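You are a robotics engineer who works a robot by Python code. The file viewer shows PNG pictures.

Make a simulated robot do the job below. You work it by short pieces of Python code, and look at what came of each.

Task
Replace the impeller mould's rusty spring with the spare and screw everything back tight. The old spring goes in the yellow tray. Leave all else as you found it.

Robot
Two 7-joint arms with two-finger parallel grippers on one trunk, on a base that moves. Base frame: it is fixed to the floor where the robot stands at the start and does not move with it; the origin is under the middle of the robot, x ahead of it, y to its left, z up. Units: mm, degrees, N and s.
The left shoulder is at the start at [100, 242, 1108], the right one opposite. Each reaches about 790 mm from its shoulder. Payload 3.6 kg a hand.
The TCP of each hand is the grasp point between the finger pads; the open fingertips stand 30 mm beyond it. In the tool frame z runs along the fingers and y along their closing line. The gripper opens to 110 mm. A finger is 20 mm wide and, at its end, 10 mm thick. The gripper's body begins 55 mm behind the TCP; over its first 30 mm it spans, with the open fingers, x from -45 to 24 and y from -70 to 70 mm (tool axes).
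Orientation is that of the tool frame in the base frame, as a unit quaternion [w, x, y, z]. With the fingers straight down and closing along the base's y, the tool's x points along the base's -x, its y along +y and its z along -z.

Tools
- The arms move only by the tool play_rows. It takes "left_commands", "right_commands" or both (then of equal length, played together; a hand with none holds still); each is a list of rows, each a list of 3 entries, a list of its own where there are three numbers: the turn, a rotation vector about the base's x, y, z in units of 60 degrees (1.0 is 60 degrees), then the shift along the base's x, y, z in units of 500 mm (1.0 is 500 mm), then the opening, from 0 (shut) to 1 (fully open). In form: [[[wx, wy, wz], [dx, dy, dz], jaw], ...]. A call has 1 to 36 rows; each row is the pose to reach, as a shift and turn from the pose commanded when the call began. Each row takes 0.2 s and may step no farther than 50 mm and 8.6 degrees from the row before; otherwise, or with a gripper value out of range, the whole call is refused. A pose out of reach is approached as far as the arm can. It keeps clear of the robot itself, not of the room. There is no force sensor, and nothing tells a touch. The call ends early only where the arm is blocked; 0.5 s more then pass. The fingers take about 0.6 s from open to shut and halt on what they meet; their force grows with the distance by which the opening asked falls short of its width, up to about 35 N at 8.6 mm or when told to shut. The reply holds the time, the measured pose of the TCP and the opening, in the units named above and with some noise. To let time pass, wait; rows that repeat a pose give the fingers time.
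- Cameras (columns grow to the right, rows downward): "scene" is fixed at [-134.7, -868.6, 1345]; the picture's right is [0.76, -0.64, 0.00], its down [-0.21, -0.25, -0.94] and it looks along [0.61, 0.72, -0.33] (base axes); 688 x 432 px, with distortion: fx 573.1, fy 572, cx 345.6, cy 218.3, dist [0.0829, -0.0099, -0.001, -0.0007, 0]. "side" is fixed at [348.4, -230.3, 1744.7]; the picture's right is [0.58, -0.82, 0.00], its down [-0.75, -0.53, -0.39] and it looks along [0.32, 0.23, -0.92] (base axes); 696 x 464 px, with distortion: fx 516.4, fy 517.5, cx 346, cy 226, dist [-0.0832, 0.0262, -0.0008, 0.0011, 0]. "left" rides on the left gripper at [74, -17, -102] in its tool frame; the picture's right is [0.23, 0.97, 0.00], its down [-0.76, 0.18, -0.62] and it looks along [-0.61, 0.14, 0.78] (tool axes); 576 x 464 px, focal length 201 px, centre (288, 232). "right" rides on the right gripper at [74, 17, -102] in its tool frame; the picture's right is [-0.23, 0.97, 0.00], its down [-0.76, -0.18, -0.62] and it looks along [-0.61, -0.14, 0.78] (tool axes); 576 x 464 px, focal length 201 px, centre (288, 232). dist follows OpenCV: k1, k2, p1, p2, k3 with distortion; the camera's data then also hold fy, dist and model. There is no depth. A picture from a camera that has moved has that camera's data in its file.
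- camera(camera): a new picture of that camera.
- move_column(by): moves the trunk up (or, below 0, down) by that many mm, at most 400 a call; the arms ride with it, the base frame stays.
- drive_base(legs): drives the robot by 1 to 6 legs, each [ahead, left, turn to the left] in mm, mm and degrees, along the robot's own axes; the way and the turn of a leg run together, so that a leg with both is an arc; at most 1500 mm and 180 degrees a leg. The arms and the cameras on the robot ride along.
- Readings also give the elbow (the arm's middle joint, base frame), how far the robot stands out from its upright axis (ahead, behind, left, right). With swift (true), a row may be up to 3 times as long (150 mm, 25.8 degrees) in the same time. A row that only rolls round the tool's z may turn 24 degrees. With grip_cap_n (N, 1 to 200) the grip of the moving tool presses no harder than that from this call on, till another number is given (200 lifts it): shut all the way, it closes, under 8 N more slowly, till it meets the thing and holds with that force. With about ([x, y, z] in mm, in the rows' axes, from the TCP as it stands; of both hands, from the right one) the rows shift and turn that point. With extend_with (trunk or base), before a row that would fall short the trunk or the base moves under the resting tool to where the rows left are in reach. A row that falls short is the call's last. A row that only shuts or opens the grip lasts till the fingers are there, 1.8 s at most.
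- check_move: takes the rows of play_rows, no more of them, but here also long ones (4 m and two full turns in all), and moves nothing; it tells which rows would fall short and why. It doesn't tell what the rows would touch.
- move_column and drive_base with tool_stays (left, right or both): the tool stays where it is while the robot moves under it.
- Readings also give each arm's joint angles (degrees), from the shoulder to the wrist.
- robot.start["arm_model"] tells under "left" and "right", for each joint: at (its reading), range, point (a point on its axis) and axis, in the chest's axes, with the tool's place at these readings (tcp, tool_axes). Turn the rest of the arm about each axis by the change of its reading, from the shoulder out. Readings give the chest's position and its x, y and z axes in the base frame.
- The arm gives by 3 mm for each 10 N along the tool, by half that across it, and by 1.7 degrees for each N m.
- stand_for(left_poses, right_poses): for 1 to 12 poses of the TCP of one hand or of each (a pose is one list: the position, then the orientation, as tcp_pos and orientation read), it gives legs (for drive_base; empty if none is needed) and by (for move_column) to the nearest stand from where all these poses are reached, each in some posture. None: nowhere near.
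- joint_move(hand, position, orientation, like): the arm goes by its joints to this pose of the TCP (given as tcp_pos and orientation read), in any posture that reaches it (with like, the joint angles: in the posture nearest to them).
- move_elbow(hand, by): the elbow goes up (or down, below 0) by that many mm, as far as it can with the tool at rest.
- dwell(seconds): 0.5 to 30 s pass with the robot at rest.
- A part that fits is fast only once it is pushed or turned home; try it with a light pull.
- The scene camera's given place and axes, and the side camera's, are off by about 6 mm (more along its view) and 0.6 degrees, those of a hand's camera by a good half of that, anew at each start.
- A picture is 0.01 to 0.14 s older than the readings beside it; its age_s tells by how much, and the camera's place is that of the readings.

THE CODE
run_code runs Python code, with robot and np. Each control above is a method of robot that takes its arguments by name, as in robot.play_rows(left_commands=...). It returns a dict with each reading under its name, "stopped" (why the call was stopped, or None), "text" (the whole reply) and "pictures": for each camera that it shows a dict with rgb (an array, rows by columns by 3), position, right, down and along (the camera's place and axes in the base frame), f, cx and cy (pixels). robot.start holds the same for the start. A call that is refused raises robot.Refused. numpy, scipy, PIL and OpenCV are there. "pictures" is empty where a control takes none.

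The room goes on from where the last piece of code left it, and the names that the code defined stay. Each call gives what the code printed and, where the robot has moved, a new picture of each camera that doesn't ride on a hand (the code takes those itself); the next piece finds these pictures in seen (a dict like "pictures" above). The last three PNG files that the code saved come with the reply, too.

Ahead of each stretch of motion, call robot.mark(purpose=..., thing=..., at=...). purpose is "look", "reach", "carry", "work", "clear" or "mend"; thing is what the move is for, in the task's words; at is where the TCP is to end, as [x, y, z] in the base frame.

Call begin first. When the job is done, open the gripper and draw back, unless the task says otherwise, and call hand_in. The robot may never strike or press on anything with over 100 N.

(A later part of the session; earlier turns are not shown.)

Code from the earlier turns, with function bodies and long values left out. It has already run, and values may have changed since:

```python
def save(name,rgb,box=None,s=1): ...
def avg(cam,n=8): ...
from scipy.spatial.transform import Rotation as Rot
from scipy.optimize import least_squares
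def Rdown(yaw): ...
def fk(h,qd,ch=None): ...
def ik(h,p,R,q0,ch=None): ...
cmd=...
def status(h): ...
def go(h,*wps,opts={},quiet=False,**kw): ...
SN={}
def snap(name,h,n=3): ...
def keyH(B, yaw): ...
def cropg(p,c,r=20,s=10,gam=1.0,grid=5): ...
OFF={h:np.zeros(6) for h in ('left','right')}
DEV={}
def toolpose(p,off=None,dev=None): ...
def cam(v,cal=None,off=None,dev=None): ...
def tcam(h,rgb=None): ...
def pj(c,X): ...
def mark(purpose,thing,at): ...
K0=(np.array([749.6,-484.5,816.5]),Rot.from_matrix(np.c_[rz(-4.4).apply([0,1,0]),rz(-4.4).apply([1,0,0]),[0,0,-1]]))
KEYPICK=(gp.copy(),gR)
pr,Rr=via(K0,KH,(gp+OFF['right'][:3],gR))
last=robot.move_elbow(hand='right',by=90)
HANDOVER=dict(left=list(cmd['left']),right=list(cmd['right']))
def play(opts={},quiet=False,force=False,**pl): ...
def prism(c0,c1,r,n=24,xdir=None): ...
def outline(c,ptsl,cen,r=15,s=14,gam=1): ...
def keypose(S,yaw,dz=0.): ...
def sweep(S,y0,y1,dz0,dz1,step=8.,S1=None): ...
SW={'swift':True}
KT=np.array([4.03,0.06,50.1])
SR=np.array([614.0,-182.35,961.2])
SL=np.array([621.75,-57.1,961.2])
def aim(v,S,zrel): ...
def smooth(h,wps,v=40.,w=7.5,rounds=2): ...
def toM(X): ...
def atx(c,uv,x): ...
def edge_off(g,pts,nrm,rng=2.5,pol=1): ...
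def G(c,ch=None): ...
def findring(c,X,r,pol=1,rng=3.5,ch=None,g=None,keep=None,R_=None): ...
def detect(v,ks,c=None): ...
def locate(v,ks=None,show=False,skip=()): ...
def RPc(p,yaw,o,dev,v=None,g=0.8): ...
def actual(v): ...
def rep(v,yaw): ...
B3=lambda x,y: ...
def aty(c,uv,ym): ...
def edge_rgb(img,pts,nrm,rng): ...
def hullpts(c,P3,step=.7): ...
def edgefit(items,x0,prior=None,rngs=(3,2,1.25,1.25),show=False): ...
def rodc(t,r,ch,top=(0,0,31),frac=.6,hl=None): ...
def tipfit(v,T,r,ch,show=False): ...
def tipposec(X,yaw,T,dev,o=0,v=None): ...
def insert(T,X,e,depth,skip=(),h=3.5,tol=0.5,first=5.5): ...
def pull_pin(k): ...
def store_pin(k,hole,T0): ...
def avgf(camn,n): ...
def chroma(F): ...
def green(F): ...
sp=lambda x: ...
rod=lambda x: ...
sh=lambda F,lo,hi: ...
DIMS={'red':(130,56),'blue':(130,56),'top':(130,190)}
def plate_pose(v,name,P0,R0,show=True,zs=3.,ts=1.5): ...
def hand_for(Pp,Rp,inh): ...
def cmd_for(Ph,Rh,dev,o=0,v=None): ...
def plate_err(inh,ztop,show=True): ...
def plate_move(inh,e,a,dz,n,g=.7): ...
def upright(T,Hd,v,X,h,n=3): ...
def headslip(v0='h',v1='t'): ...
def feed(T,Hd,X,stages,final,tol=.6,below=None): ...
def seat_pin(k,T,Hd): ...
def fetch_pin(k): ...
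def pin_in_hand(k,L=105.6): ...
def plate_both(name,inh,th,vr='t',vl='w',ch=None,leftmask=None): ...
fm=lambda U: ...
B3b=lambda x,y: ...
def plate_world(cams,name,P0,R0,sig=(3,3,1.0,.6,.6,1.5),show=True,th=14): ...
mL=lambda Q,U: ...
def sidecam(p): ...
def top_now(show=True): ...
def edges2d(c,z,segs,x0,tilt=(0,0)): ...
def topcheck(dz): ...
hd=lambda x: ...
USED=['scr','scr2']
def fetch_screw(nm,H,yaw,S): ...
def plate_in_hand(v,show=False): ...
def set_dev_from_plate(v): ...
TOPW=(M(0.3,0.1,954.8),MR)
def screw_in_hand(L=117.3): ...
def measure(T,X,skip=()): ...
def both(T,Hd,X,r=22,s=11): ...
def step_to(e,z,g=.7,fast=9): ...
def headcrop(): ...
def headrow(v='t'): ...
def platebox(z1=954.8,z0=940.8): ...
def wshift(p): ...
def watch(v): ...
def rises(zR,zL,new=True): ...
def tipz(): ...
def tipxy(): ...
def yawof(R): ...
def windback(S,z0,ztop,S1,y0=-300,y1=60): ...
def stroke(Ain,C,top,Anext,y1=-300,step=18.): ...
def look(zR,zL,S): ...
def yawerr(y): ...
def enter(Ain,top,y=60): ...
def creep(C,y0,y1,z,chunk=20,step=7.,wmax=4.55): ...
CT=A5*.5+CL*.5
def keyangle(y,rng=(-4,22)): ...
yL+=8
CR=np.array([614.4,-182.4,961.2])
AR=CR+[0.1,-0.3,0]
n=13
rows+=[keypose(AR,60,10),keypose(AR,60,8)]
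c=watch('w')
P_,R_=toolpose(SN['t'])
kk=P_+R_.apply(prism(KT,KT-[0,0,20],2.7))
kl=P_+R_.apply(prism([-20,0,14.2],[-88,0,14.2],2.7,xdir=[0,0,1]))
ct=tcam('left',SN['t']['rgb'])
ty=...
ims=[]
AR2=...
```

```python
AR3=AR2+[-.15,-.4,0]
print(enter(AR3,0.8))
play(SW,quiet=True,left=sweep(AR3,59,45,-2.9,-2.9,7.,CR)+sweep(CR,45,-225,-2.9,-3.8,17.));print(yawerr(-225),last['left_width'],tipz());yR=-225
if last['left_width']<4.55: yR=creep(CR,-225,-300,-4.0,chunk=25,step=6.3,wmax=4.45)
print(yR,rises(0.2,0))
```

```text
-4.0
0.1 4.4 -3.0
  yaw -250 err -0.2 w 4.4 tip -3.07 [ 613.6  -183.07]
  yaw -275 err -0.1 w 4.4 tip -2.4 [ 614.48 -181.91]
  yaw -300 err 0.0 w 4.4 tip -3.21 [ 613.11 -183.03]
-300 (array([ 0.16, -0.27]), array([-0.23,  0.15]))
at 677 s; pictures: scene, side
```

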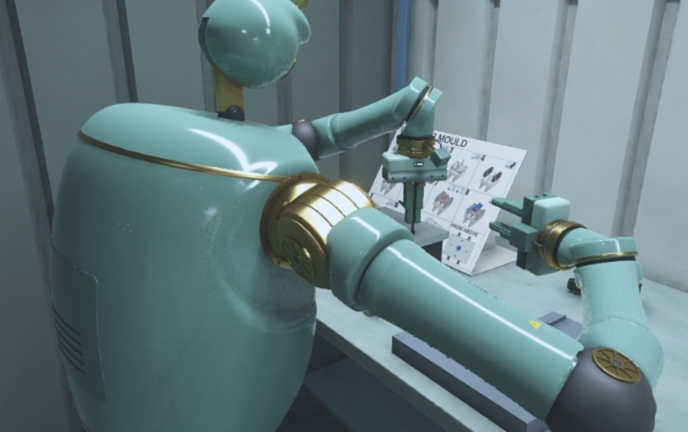

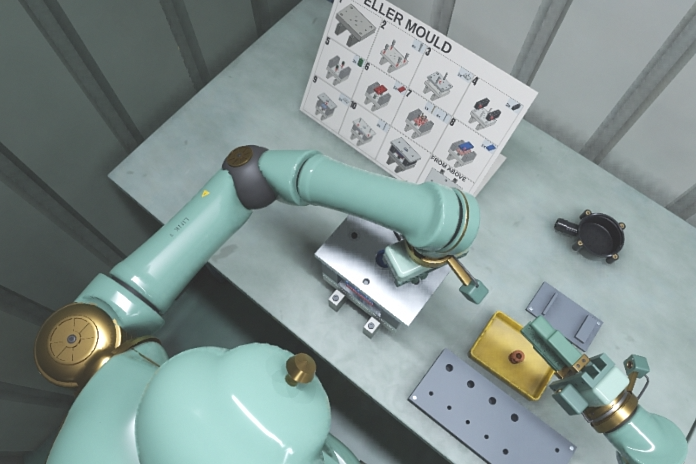

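```python
play(SW,quiet=True,left=windback(CR,-4.0,0.1,AR3));snap('t','left',6);print(tipz(),tipxy(),aim('t',SR,3.1))
am=aim('t',SR,3.1);AR4=AR3+.5*am[0][1]*ty+.3*np.clip(am[0][0]-.3,-1,1)*Rdown(60).apply([1,0,0]);print(AR4)
print(enter(AR4,-0.1))
CT=AR4*.4+CR*.6
yR=creep(CT,59,-120,-4.1,chunk=15,step=5.,wmax=4.45)
```

```text
3.7 [ 613.5 -184.7] (array([0.45, 0.46]), array([-0.63, -0.16]))
[ 614.33 -183.19  961.2 ]
-4.4
  yaw 44 err 0.2 w 4.4 tip -4.08 [ 613.68 -182.64]
  yaw 29 err 0.3 w 4.4 tip -3.6 [ 614.46 -182.52]
  yaw 14 err 0.7 w 4.4 tip -2.3 [ 613.83 -182.06]
  yaw -1 err 0.8 w 4.8 tip -4.2 [ 613.37 -182.52]
at 686 s; pictures: scene, side
```

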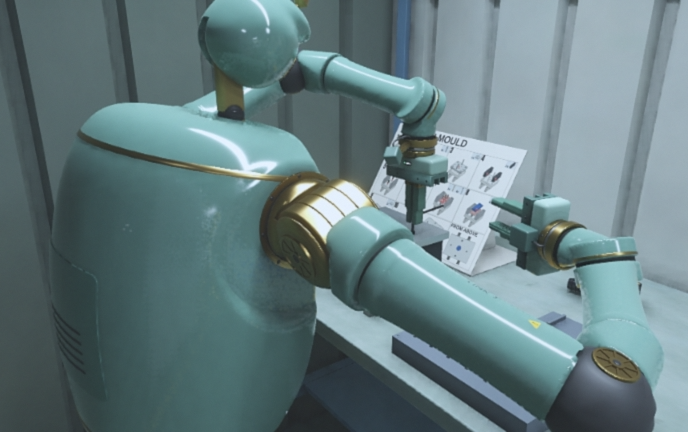

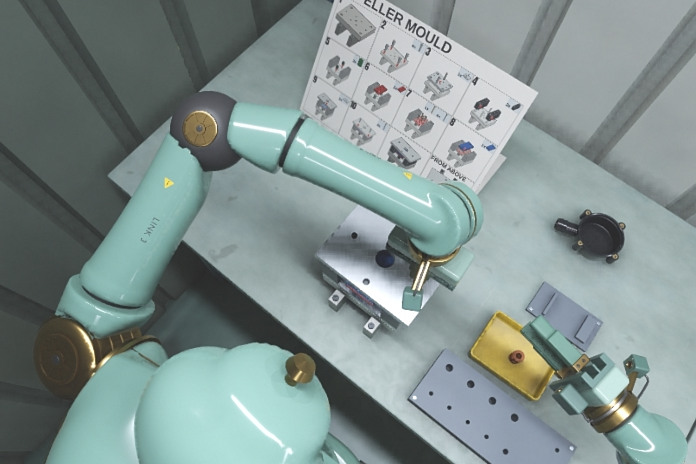

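```python
snap('t','left',4);a=cropg(cam('t',dev=np.zeros(6)),(288,210),40,6)
yR=creep(CT,yR,yR-6,-4.1,chunk=6,step=2.)
snap('t','left',4);save('a.png',np.hstack([a,cropg(cam('t',dev=np.zeros(6)),(288,210),40,6)]))
```

```text
yaw -7 err 0.8 w 5.1 tip -4.21 [ 613.58 -182.31]
at 687 s; pictures: scene, side, a.png
```

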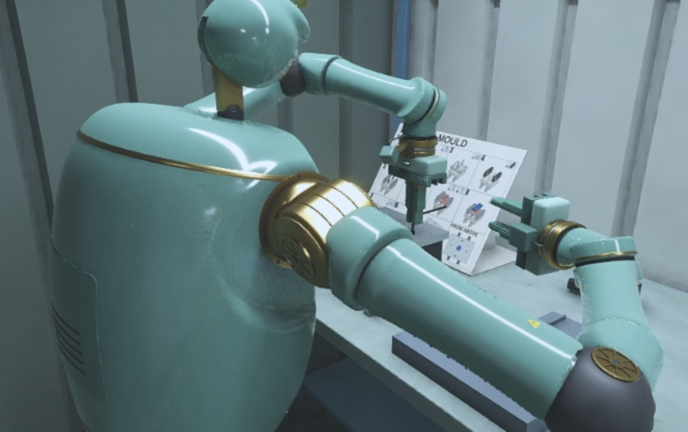

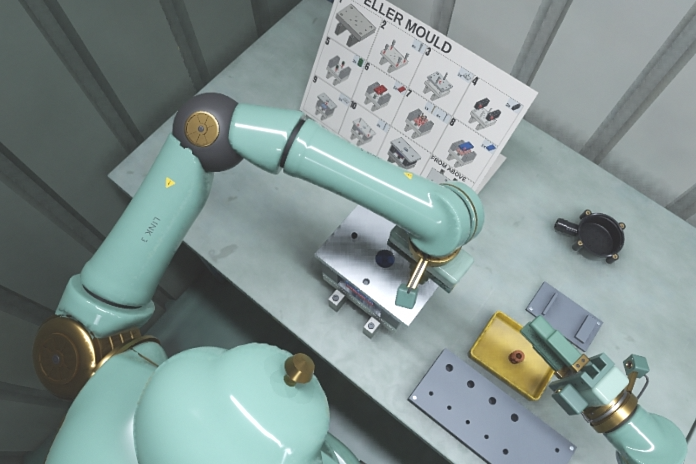

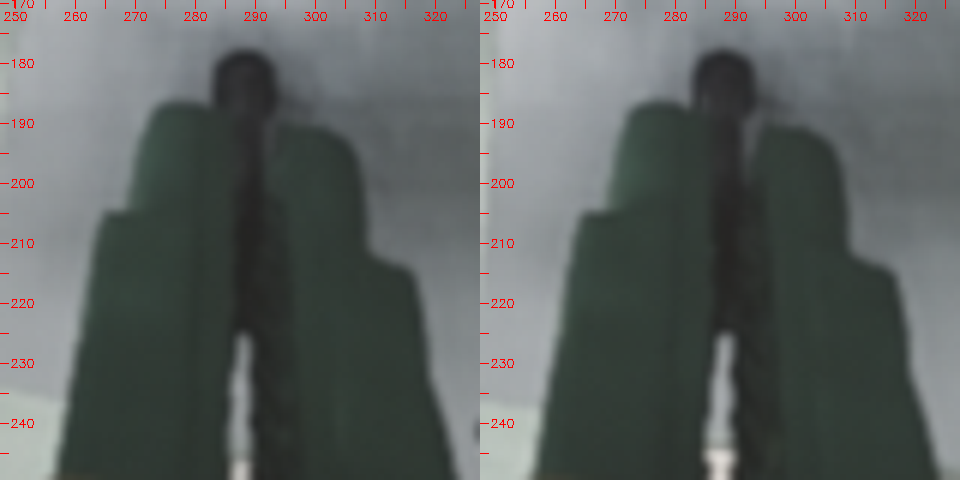

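```python
for i in range(3):
    yR=creep(CT,yR,yR-5,-4.1,chunk=5,step=2.5)
    if last['left_width']>=5.7: break
snap('t','left',4);save('a.png',np.hstack([a,cropg(cam('t',dev=np.zeros(6)),(288,210),40,6)]))
```

```text
yaw -12 err 1.1 w 5.5 tip -4.2 [ 613.41 -182.38]
  yaw -17 err 1.1 w 6.1 tip -4.21 [ 613.38 -181.85]
at 689 s; pictures: scene, side, a.png
```

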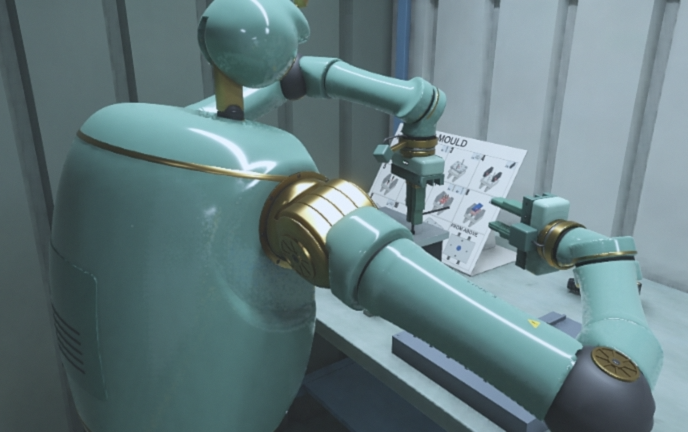

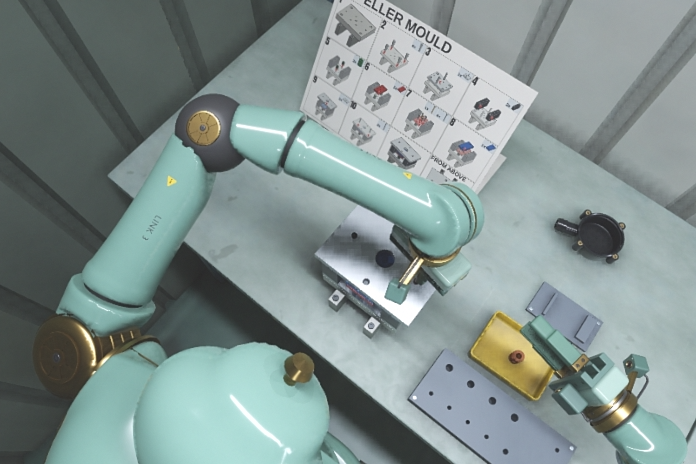

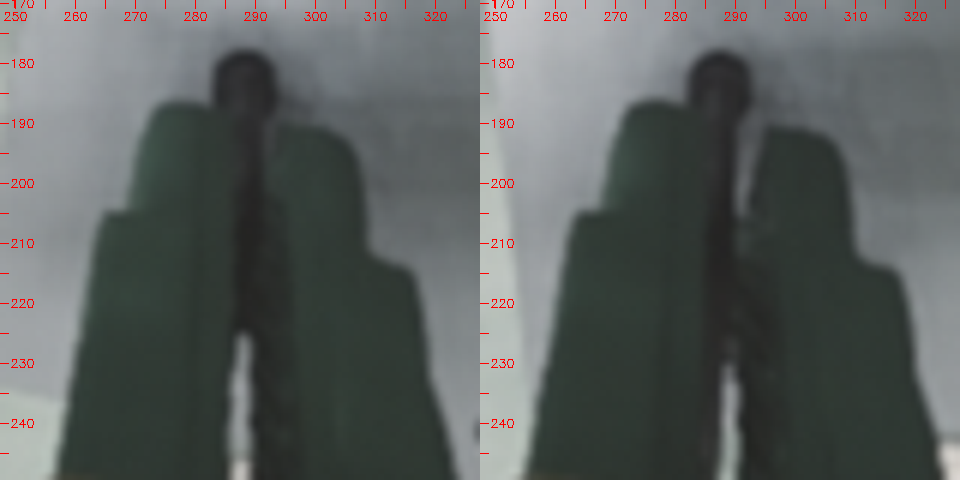

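```python
play(quiet=True,left=sweep(CT,yR,yR+8,-4.1,-3.7,4.));yR+=8;print(last['left_width'],yawerr(yR))
print(KEYPICK)
pL,RL,_=HANDOVER['left'];pL=pL+[0,0,1.5]
Bk=pL+OFF['left'][:3]+RL.apply([4.03,0.06,16.8]);KN=keyH(Bk,-25)
gp,gR=KEYPICK[0],KEYPICK[1]
relR=K0[1].inv()*gR;relp=K0[1].inv().apply(np.array(gp)-K0[0]);print(relp,KN[0])
pR=KN[0]+KN[1].apply(relp);RR=KN[1]*relR;print(pR,RR.as_matrix().round(2),np.degrees((RR*Rr.inv()).magnitude()))
mark('carry','hex key',pL)
up=[keypose(CT,yR,0),keypose(CT,yR,6),keypose(CT,yR-1,15)]
c0=list(cmd['left']);cmd['left']=list(up[-1]);rest=smooth('left',[(up[-1][0]*.6+pL*.4+[0,0,8],Rdown(yR-7),0,14),(pL,RL,0,12)],rounds=1);cmd['left']=c0
PL=up+rest;n=len(PL);pr0=cmd['right'][0];pr1=pR-OFF['right'][:3]-Rr.apply([0,0,52])
PR=[(pr0+(pr1-pr0)*(lambda s:s*s*(3-2*s))(max(0,(i-1)/(n-1))),Rr,26) for i in range(1,n+1)]
play(left=PL,right=PR)
snap('t','right',6);snap('w','left',4)
def keyparts(K,r=2.7): return [prism(K[0],K[0]+K[1].apply([0,33.3,0]),r,xdir=K[1].apply([1,0,0])),prism(K[0],K[0]+K[1].apply([91,0,0]),r,xdir=K[1].apply([0,1,0]))]
c=cam('t',dev=np.zeros(6));save('a.png',outline(c,keyparts(KN),pj(c,KN[0]+KN[1].apply([45,8,0]))[0],62,7));save('b.png',SN['t']['rgb'])
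```

```text
4.5 0.4
(array([ 754.42, -419.41,  838.11]), Rotation.from_matrix(array([[ 0.08,  1.  , -0.01],
                            [ 0.98, -0.08, -0.17],
                            [-0.17, -0.  , -0.98]])))
[ 65.27  -0.19 -21.61] [ 600.19 -217.39 1040.8 ]
[ 650.21 -264.55 1040.98] [[ 0.97  0.    0.26]
 [-0.26 -0.    0.97]
 [ 0.   -1.    0.  ]] 1.2561240737654795e-14
left cmd [ 604.7 -218.4 1056. ] err [-1.8 -1.   1. ] ang [ 0.2 -0.   0.2] w 0.0 q [131, -1, -98, 82, 152, -105, 88] elb [527, 60, 1249]
right cmd [ 636.7 -315.5 1040.5] err [ 1.2 -0.8  0.2] ang [ 0.2  0.5 -0.3] w 26.3 q [46, 65, -35, 118, -44, 41, 9] elb [352, -666, 997]
at 691 s; pictures: scene, side, a.png, b.png
```

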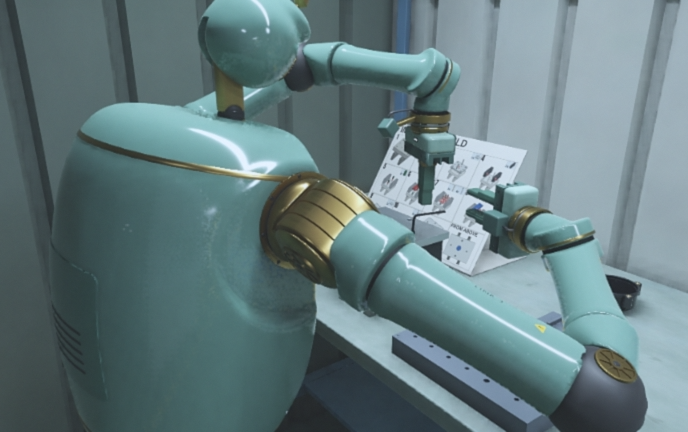

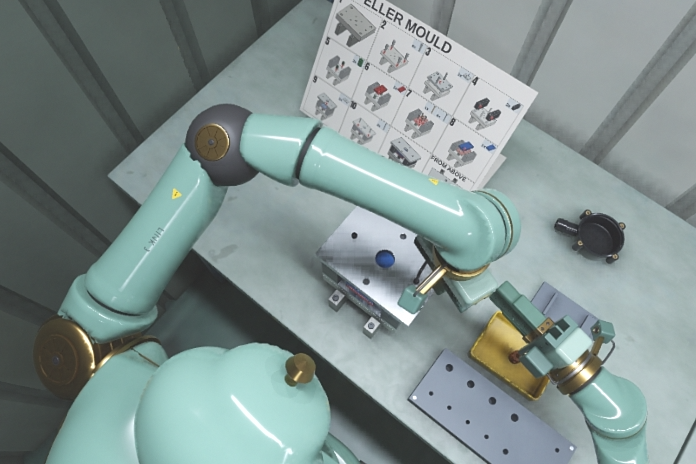

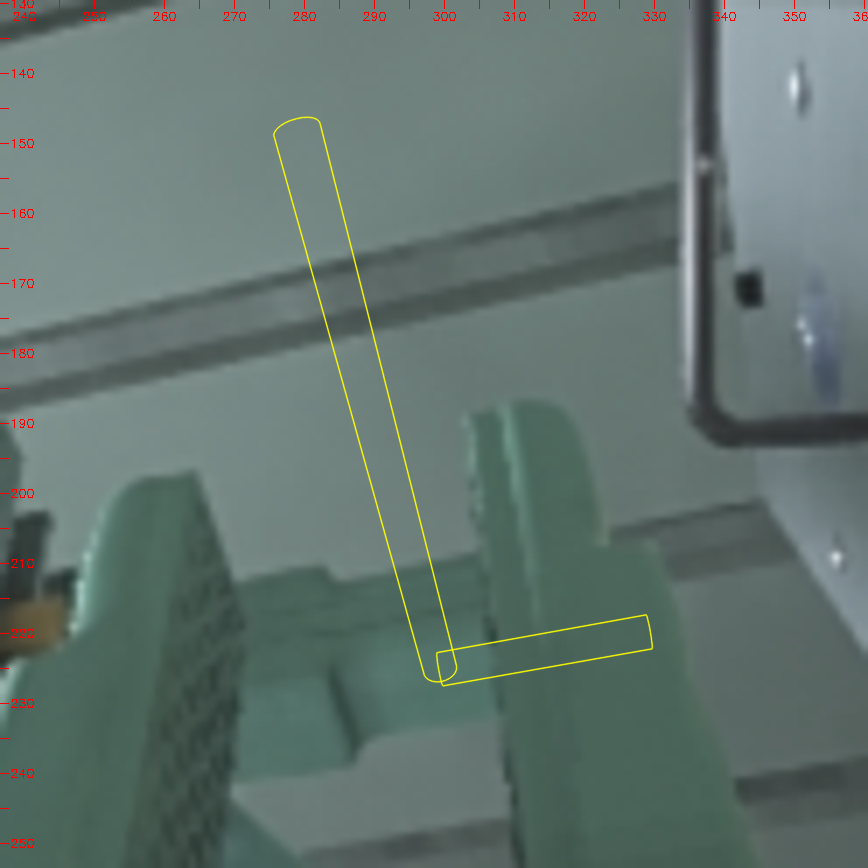

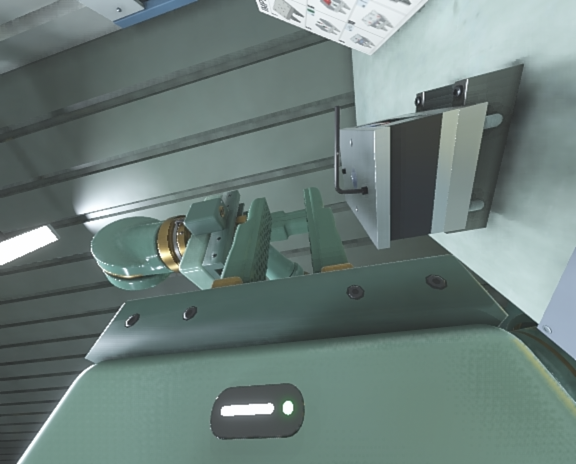

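```python
SN['k1']=SN['t'];SN['k2']=SN['w'];DEV['k1']=np.zeros(6);DEV['k2']=np.zeros(6)
save('a.png',SN['k2']['rgb'])
c1=cam('k1');sc=avg('scene',6);sd=avg('side',6)
save('b.png',np.hstack([outline(c1,[platebox()],(365,170),80,4),cropg(sc,(428,215),40,8)]))
c0=cam('S0');u=pj(c0,K0[0]+[10,45,0])[0]
save('c.png',np.hstack([outline(c0,keyparts(K0),u,45,7),cropg(sd,(420,265),45,7)]))
print([k for k in SN if SN[k].get('hand')=='right'][:20])
```

```text
['R1', 'R2', 'R0', 'R3', 'R4', 'R5', 'R6', 'R7', 'R8', 'R9', 'R10', 't', 'w2100', 'R11', 'R12', 'R13', 'R14', 'R15', 'scrR_stand', 'R16']
at 691 s; pictures: a.png, b.png, c.png
```

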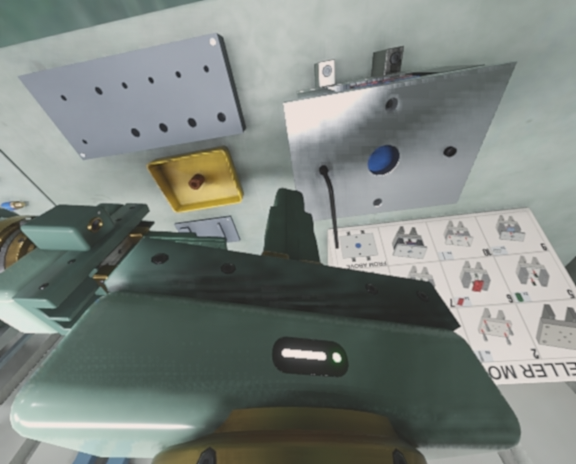

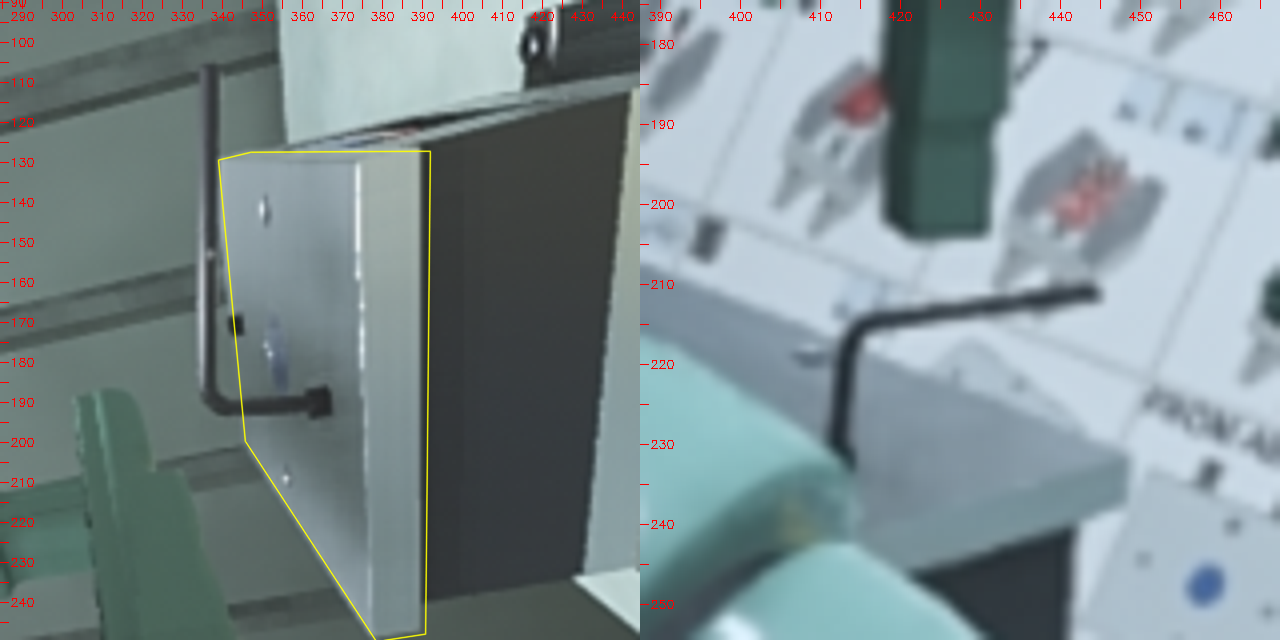

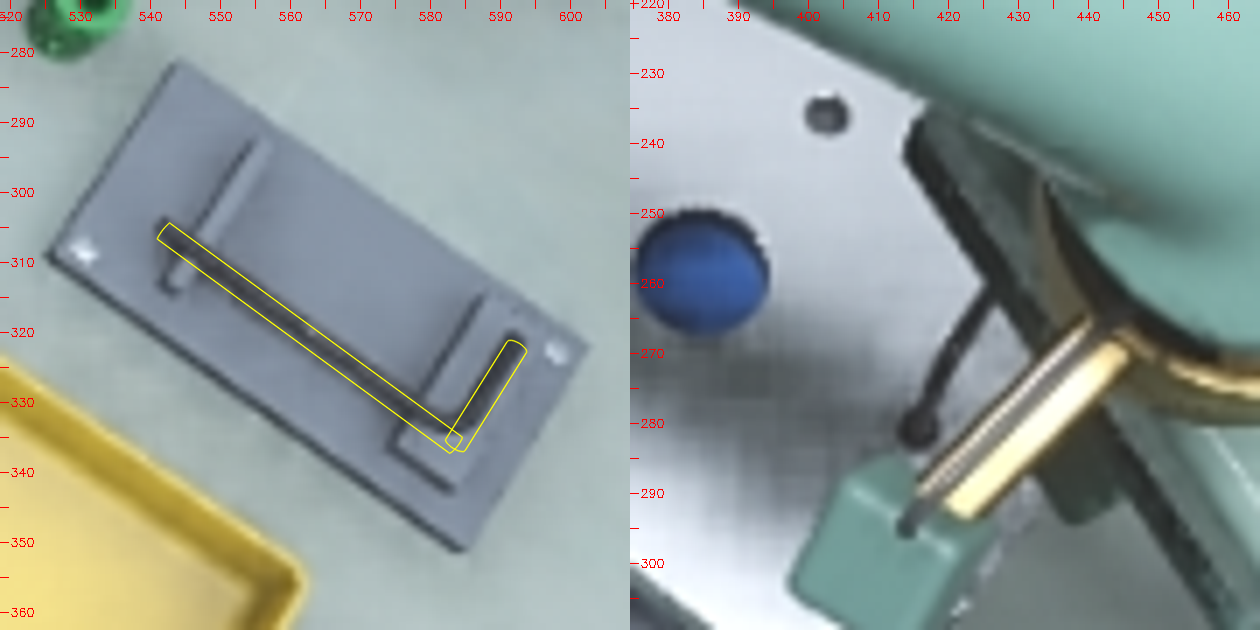

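```python
print(locate('k2',skip=USED,show=True))
c2=cam('k2')
# right camera: its deviation from the plate's outline and the two heads
def devfit(v,x0=np.zeros(6)):
    lx,ly=DIMS['top'];Q=lambda a,b,z:TOPW[0]+TOPW[1].apply([a*lx/2,b*ly/2,z])
    segs=[(Q(-.95,-1,-14),Q(.95,-1,-14)),(Q(-1,-1,-1.5),Q(-1,-1,-12.5)),(Q(-1,-.95,0),Q(-1,.9,0)),(Q(-.95,-1,0),Q(.95,-1,0)),(Q(-.9,1,0),Q(-.3,1,0))]
    P3=np.vstack([np.linspace(a,b,max(4,int(np.linalg.norm(b-a)/5))) for a,b in segs]);Tn=np.vstack([np.tile((b-a)/np.linalg.norm(b-a),(max(4,int(np.linalg.norm(b-a)/5)),1)) for a,b in segs])
    img=SN[v]['rgb'].astype(float);x=np.array(x0,float)
    for rg in(4,2.5,1.5,1.25):
        c=cam(v,dev=x);U=pj(c,P3);t2=pj(c,P3+Tn*.1)-U;n=np.c_[t2[:,1],-t2[:,0]];n/=np.linalg.norm(n,axis=1)[:,None]
        o,s=edge_rgb(img,U,n,rg);E=U+o[:,None]*n;w=np.clip(s/np.percentile(s,40),0,1)
        x=least_squares(lambda x:np.r_[((pj(cam(v,dev=x),P3)-E)*n).sum(1)*w/.5,x/np.array([.8,.8,.8,.2,.2,.2])*1.5],x,loss='cauchy',f_scale=1.5 if rg<2 else 4).x
    DEV[v]=x;return x
print(devfit('k1'));c1=cam('k1')
HR=np.array([614.3,-182.5,961.2])
def keyK(x):
    R=Rot.from_euler('z',x[0],degrees=True)*Rot.from_euler('yx',[x[1],x[2]],degrees=True)*keyH([0,0,0],0)[1]
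    mid=HR+[x[3],x[4],-2.];return (mid-R.apply([0,x[5]-2,0]),R)
def longarm(x,a=8): K=keyK(x);return prism(K[0]+K[1].apply([a,0,0]),K[0]+K[1].apply([x[6],0,0]),2.7,12,xdir=[0,0,1])
def shortarm(x): K=keyK(x);return prism(K[0]+K[1].apply([0,7,0]),K[0]+K[1].apply([0,27,0]),2.7,12)
x0=np.array([-9,8,0,0,0,33.3,91.])
save('a.png',np.hstack([outline(c1,[platebox(),longarm(x0),shortarm(x0),hd(HR)],(350,155),56,6),outline(c2,[longarm(x0),shortarm(x0),hd(HR)],(330,205),56,6)]))
```

```text
k2 {'big1': 0.06, 'big2': 0.09, 'big3': 0.03, 'big4': 0.12, 's1': 0.04, 's2': 0.11, 's3': 0.08, 's4': 0.04, 'm': 0.05} dev [-0.35 -0.18 -0.22  0.11 -0.06  0.03]
[-0.35 -0.18 -0.22  0.11 -0.06  0.03]
[-0.42 -0.05 -1.85 -0.1   0.44  0.02]
at 691 s; pictures: a.png
```

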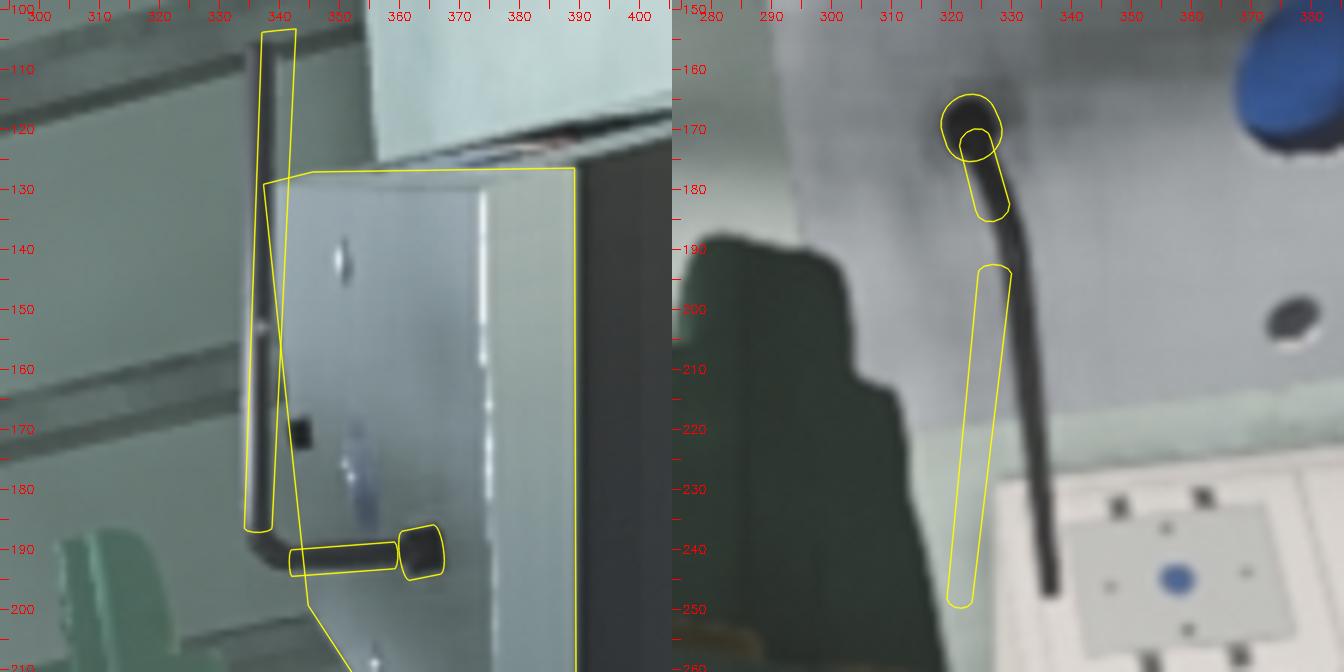

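```python
x0=np.array([1,7,-3,0,0,33.3,90.])
def along(c,fn,x,lo,hi):
    U=pj(c,fn(x));a,b=U[:12].mean(0),U[12:].mean(0);L=np.linalg.norm(b-a);t=(b-a)/L
    return lambda G:((G-a)@t>lo*L)&((G-a)@t<hi*L)
for it in range(2):
    x0=edgefit([(c,fn,along(c,fn,x0,lo,hi)) for c in(c1,c2) for fn,lo,hi in((longarm,.05,1.2),(shortarm,.15,.9))],x0,prior=lambda x:[x[3]/.3,x[4]/.3,(x[5]-33.3)/.5],rngs=(3,2,1.5,1.25),show=True);print(x0)
xk=x0;KS=keyK(xk);print(KS[0],KS[1].as_matrix().round(3),KS[0]+KS[1].apply([40,0,0]))
save('a.png',np.hstack([outline(c1,[longarm(x0),shortarm(x0),hd(HR)],(350,155),56,6),outline(c2,[longarm(x0),shortarm(x0),hd(HR)],(330,205),56,6)]))
```

```text
med res px 0.3226074214094967
[ 2.52  8.18 -2.24  0.42 -0.09 33.18 90.31]
  med res px 0.370223881971716
[ 2.41  5.7  -3.11  0.96 -0.17 29.58 91.1 ]
[ 617.93 -181.07  986.61] [[ 0.99 -0.1  -0.04]
 [ 0.04 -0.06  1.  ]
 [-0.1  -0.99 -0.05]] [ 657.71 -179.61  982.64]
at 691 s; pictures: a.png
```

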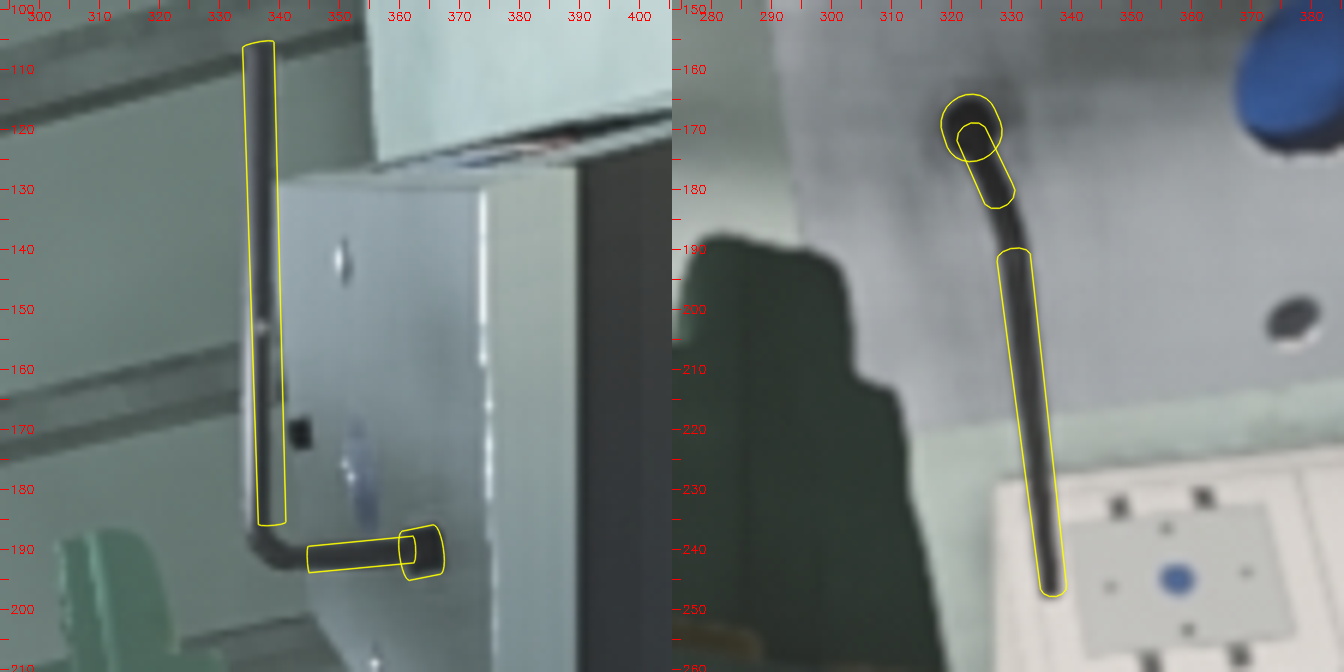

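```python
def dl(c,A_,B_,u):
    a,b=pj(c,[A_,B_]);t=(b-a)/np.linalg.norm(b-a);return (np.array(u)-a)@[t[1],-t[0]]
def res(x):
    K=keyK(x);B=K[0];E=B+K[1].apply([x[6],0,0]);Tp=B+K[1].apply([0,x[5],0])
    r=[dl(c1,B,E,u) for u in((336.6,110),(336.5,145),(336.5,180))]+[dl(c1,B,Tp,u) for u in((345,192),(357,191.2))]+[pj(c1,E)[0][1]-106.2]
    r+=[dl(c2,B,E,u) for u in((331.2,197),(333.8,221),(336.3,245))]+[dl(c2,B,Tp,u) for u in((325.3,175),(328.2,182))]+[pj(c2,E)[0][1]-246.8]
    return np.r_[np.array(r)/.3,x[3]/.4,x[4]/.4,(x[5]-33.3)/.7]
s=least_squares(res,[2,8,-2,0,0,33.3,90]);xk=s.x;print(xk,s.fun.round(1));KS=keyK(xk);print(KS[0],KS[0]+KS[1].apply([40,0,0]))
save('a.png',np.hstack([outline(c1,[longarm(xk),shortarm(xk),hd(HR)],(350,155),56,6),outline(c2,[longarm(xk),shortarm(xk),hd(HR)],(330,205),56,6)]))
for g in(38,):
    rp=np.array([g,0,relp[2]]);P_=KS[0]+KS[1].apply(rp);R_=KS[1]*relR;print(P_,R_.as_matrix().round(3))
    q,e=ik('right',P_,R_,last['right_joint angles']);print(q,e,fk('right',q)[2])
    for nm,pt in dict(lowtip=[0,18,30],lowstep=[0,25,8],lowstep2=[10,26,-20],lowbase=[0,30,-55],body=[24,70,-55],body2=[-45,70,-55],body3=[-45,-70,-55],cam=[74,17,-102]).items(): print(nm,(P_+R_.apply(pt)).round(),toM(P_+R_.apply(pt)).round())
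```

```text
[ 2.    7.53 -2.3   0.02 -0.1  32.85 90.88] [-0.6 -0.3 -0.3  0.  -0.  -0.5  0.1  0.2  0.1  0.2  0.1 -1.1  0.1 -0.2 -0.6]
[ 618.32 -181.23  989.76] [ 657.96 -180.06  984.52]
[ 656.73 -201.69  985.65] [[ 0.97 -0.13 -0.21]
 [ 0.2  -0.04  0.98]
 [-0.14 -0.99 -0.02]]
[ 64.52  37.34 -54.67  91.17 -55.69  71.25  -0.96] 0.004147456229502738 [ 465.7  -560.23  957.81]
lowtip [ 648. -173.  967.] [ 33. -51. 967.]
lowstep [ 652. -195.  961.] [ 38. -73. 961.]
lowstep2 [ 667. -220.  959.] [ 55. -97. 959.]
lowbase [ 664. -257.  957.] [  54. -134.  957.]
body [ 682. -254.  914.] [  72. -130.  914.]
body2 [ 615. -268.  923.] [   6. -148.  923.]
body3 [ 634. -261. 1062.] [  24. -140. 1062.]
cam [ 747. -287.  960.] [ 139. -159.  960.]
at 691 s; pictures: a.png
```

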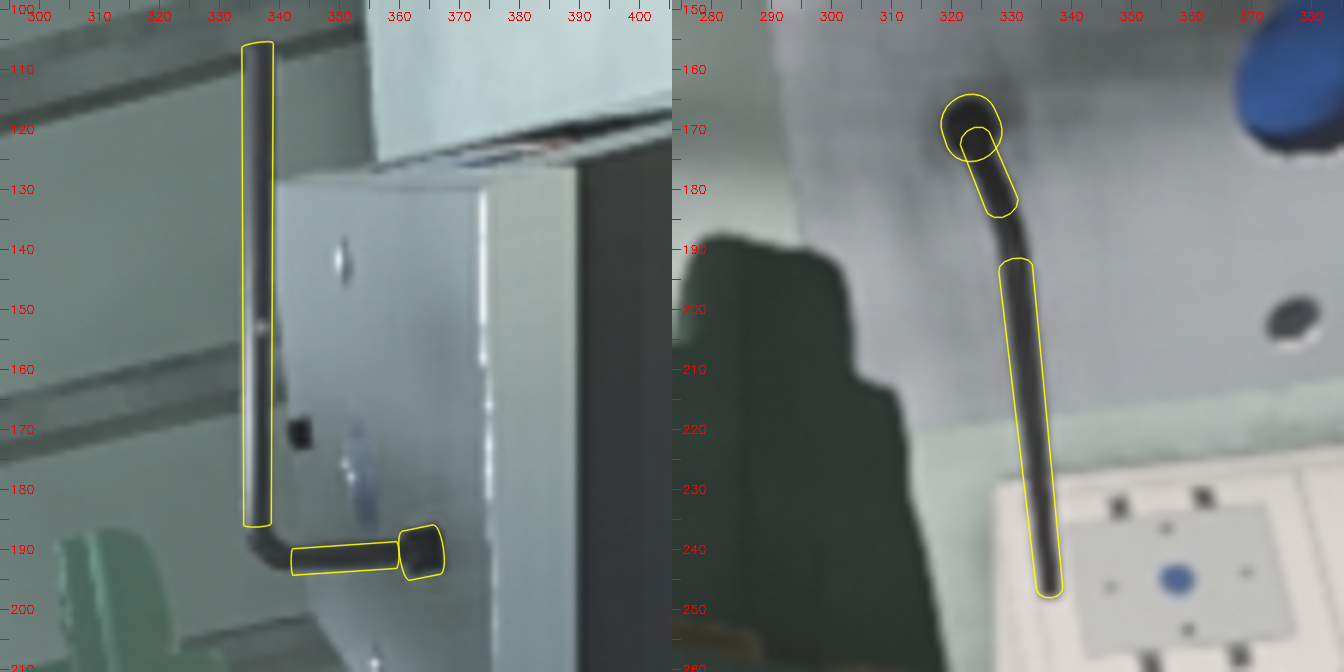

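```python
KG=keyK([2,3,-1,0,0,32.85,91]);G=38.
rel0=Rot.from_matrix(np.c_[[1,0,0],[0,1,0],[0,0,1]]);print(relR.as_matrix().round(2))
RG=KG[1]*rel0;PG=KG[0]+KG[1].apply([G,0,-22.5]);print(PG,RG.as_matrix().round(3))
dv=np.array([-.3,0,-1.4,-.05,.3,0])
def RC(P_,R_,o,d,v=None):
    t=(P_-OFF['right'][:3]-d[:3],Rot.from_rotvec(-np.radians(OFF['right'][3:]+d[3:]))*R_,o);return t if v is None else t+(v,)
pre=PG-RG.apply([0,0,22])+[0,0,-1]
LEND=(np.array([565.,150,1085]),Rot.from_euler('x',-25,degrees=True)*Rdown(-10),60)
PL=smooth('left',[(cmd['left'][0]+[-4,50,30],Rdown(-23),10,30),LEND],rounds=2)
PR=[tuple(cmd['right'])]*2+smooth('right',[RC(pre+[-4,-28,8],RG,19,dv,16),RC(pre,RG,19,dv,8)],rounds=1)
print(len(PL),len(PR));print([p.round().tolist() for p,R,o in PR])
mark('mend','hex key',PG)
play(left=PL,right=PR)
snap('t','right',6);snap('w','left',4)
print(devfit('t',dv));c=cam('t');P_,R_=actual('t');print('key in tool',R_.inv().apply(KS[0]+KS[1].apply([G,0,0])-P_),'level',R_.inv().apply(KG[0]+KG[1].apply([G,0,0])-P_))
save('a.png',outline(c,[platebox(),longarm(xk),shortarm(xk),hd(HR)],(320,180),90,5));save('b.png',SN['w']['rgb'])
```

```text
[[ 0.98  0.   -0.17]
 [-0.    1.   -0.  ]
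 [ 0.17  0.    0.98]]
[ 654.61 -203.1   988.41] [[ 1.   -0.05 -0.04]
 [ 0.03 -0.02  1.  ]
 [-0.05 -1.   -0.02]]
11 11
[[637.0, -315.0, 1040.0], [637.0, -315.0, 1040.0], [640.0, -303.0, 1032.0], [643.0, -291.0, 1023.0], [646.0, -278.0, 1014.0], [649.0, -266.0, 1005.0], [651.0, -255.0, 998.0], [653.0, -247.0, 995.0], [654.0, -240.0, 993.0], [655.0, -233.0, 991.0], [656.0, -226.0, 989.0]]
left cmd [ 565.  150. 1085.] err [-1.8  0.   1.5] ang [-0.  -0.1  0.2] w 59.8 q [132, 76, -93, 115, 162, -112, 72] elb [342, 389, 1154]
right cmd [ 655.6 -225.8  988.7] err [-1.9 -0.4  0.2] ang [ 0.1  0.1 -0.2] w 19.5 q [58, 44, -49, 101, -55, 59, 2] elb [433, -594, 953]
[ 0.13 -1.12 -0.91 -0.11 -0.04 -0.03]
key in tool [ 1.87  2.56 46.11] level [-0.45 -0.56 45.63]
at 694 s; pictures: scene, side, a.png, b.png
```

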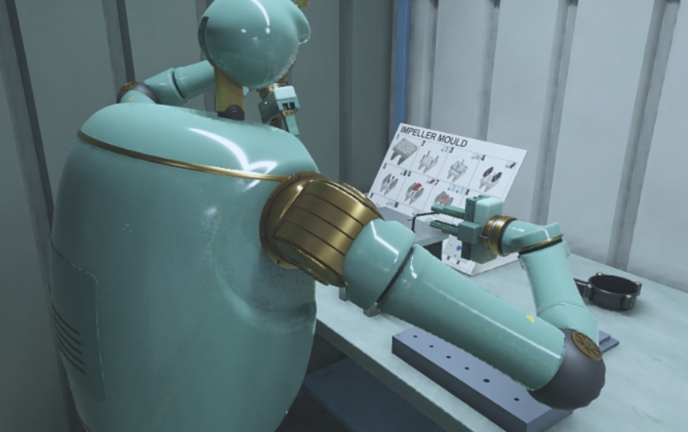

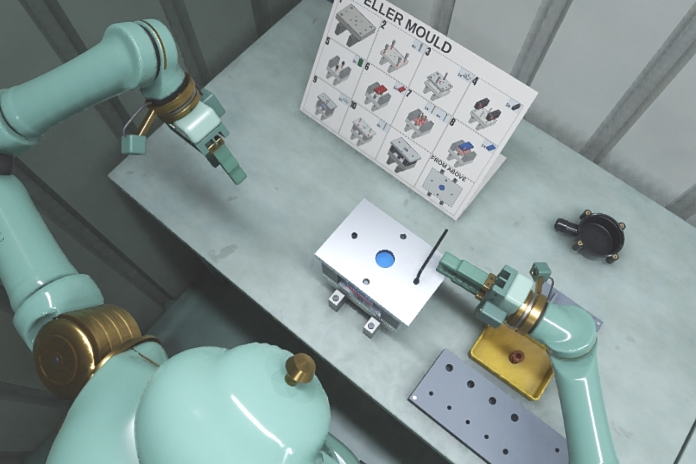

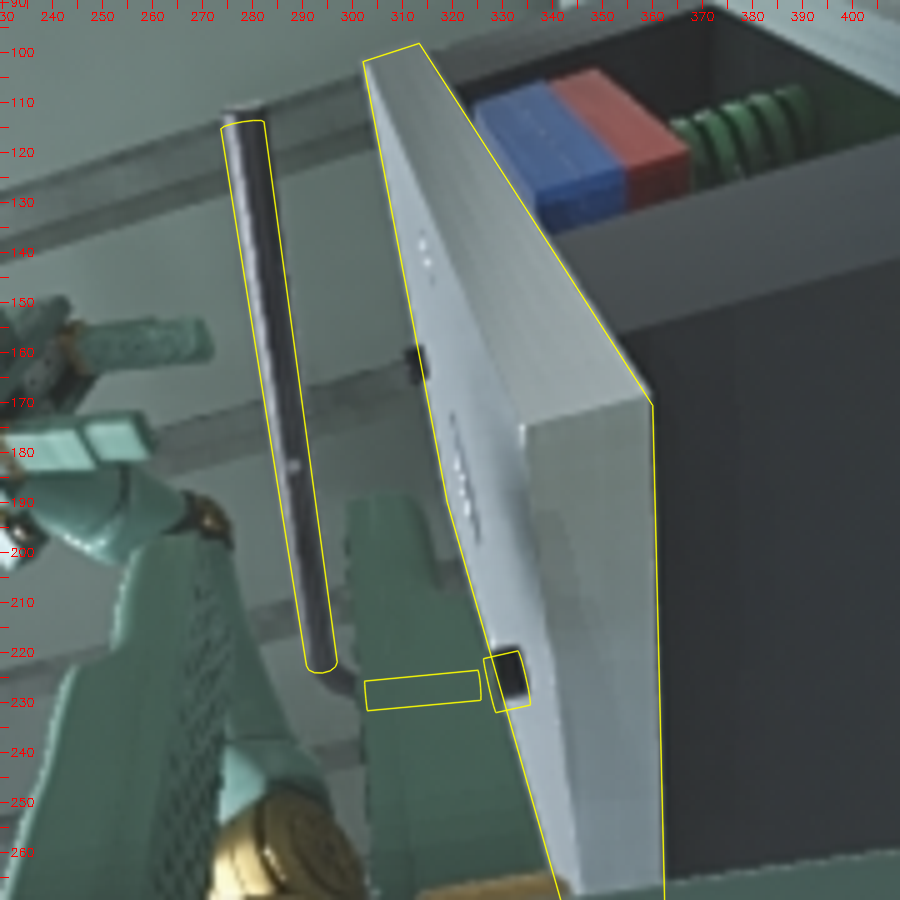

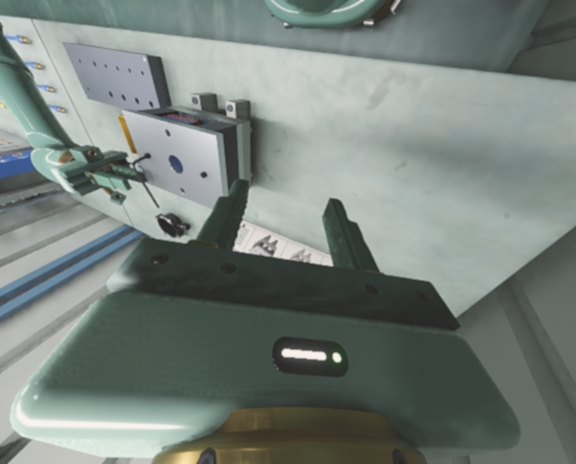

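```python
p,R,o=cmd['right'];d=RG.apply([0,0,22.6])
play(quiet=True,right=[(p+d*s,R,o) for s in(.35,.7,.92,1)]+[(p+d+[0,0,.4],R,12)])
go('right',(p+d+[0,0,.7],R,0),quiet=True,opts={'grip_cap_n':200});print(status('right'))
snap('g','right',4);devfit('g',DEV['t']);a=outline(cam('g'),[longarm([2,3,-1,0,0,32.85,91]),hd(HR)],(305,190),80,4)
if 3.5<last['right_width']<6.5:
    p,R,o=cmd['right'];play(right=[(p+[0,0,z],R,0) for z in(1,2.5,4.5,7.5,12)])
snap('t','right',6);snap('w','left',4);sc=avg('scene',4)
save('a.png',np.hstack([a,cropg(SN['t'],(305,190),80,4)]));save('b.png',np.hstack([cropg(SN['w'],(140,175),40,7),cropg(sc,(430,210),40,7)]))
```

```text
right cmd [ 654.8 -203.2  989. ] err [-0.5 -0.1  1.7] ang [ 0.1  0.1 -0.2] w 4.6 q [59, 42, -51, 101, -57, 56, 5] elb [445, -580, 952]
right cmd [ 654.8 -203.2 1001. ] err [-0.7 -0.8  0.9] ang [ 0.1  0.1 -0.2] w 4.6 q [61, 42, -51, 102, -57, 55, 7] elb [446, -581, 955]
at 698 s; pictures: scene, side, a.png, b.png
```

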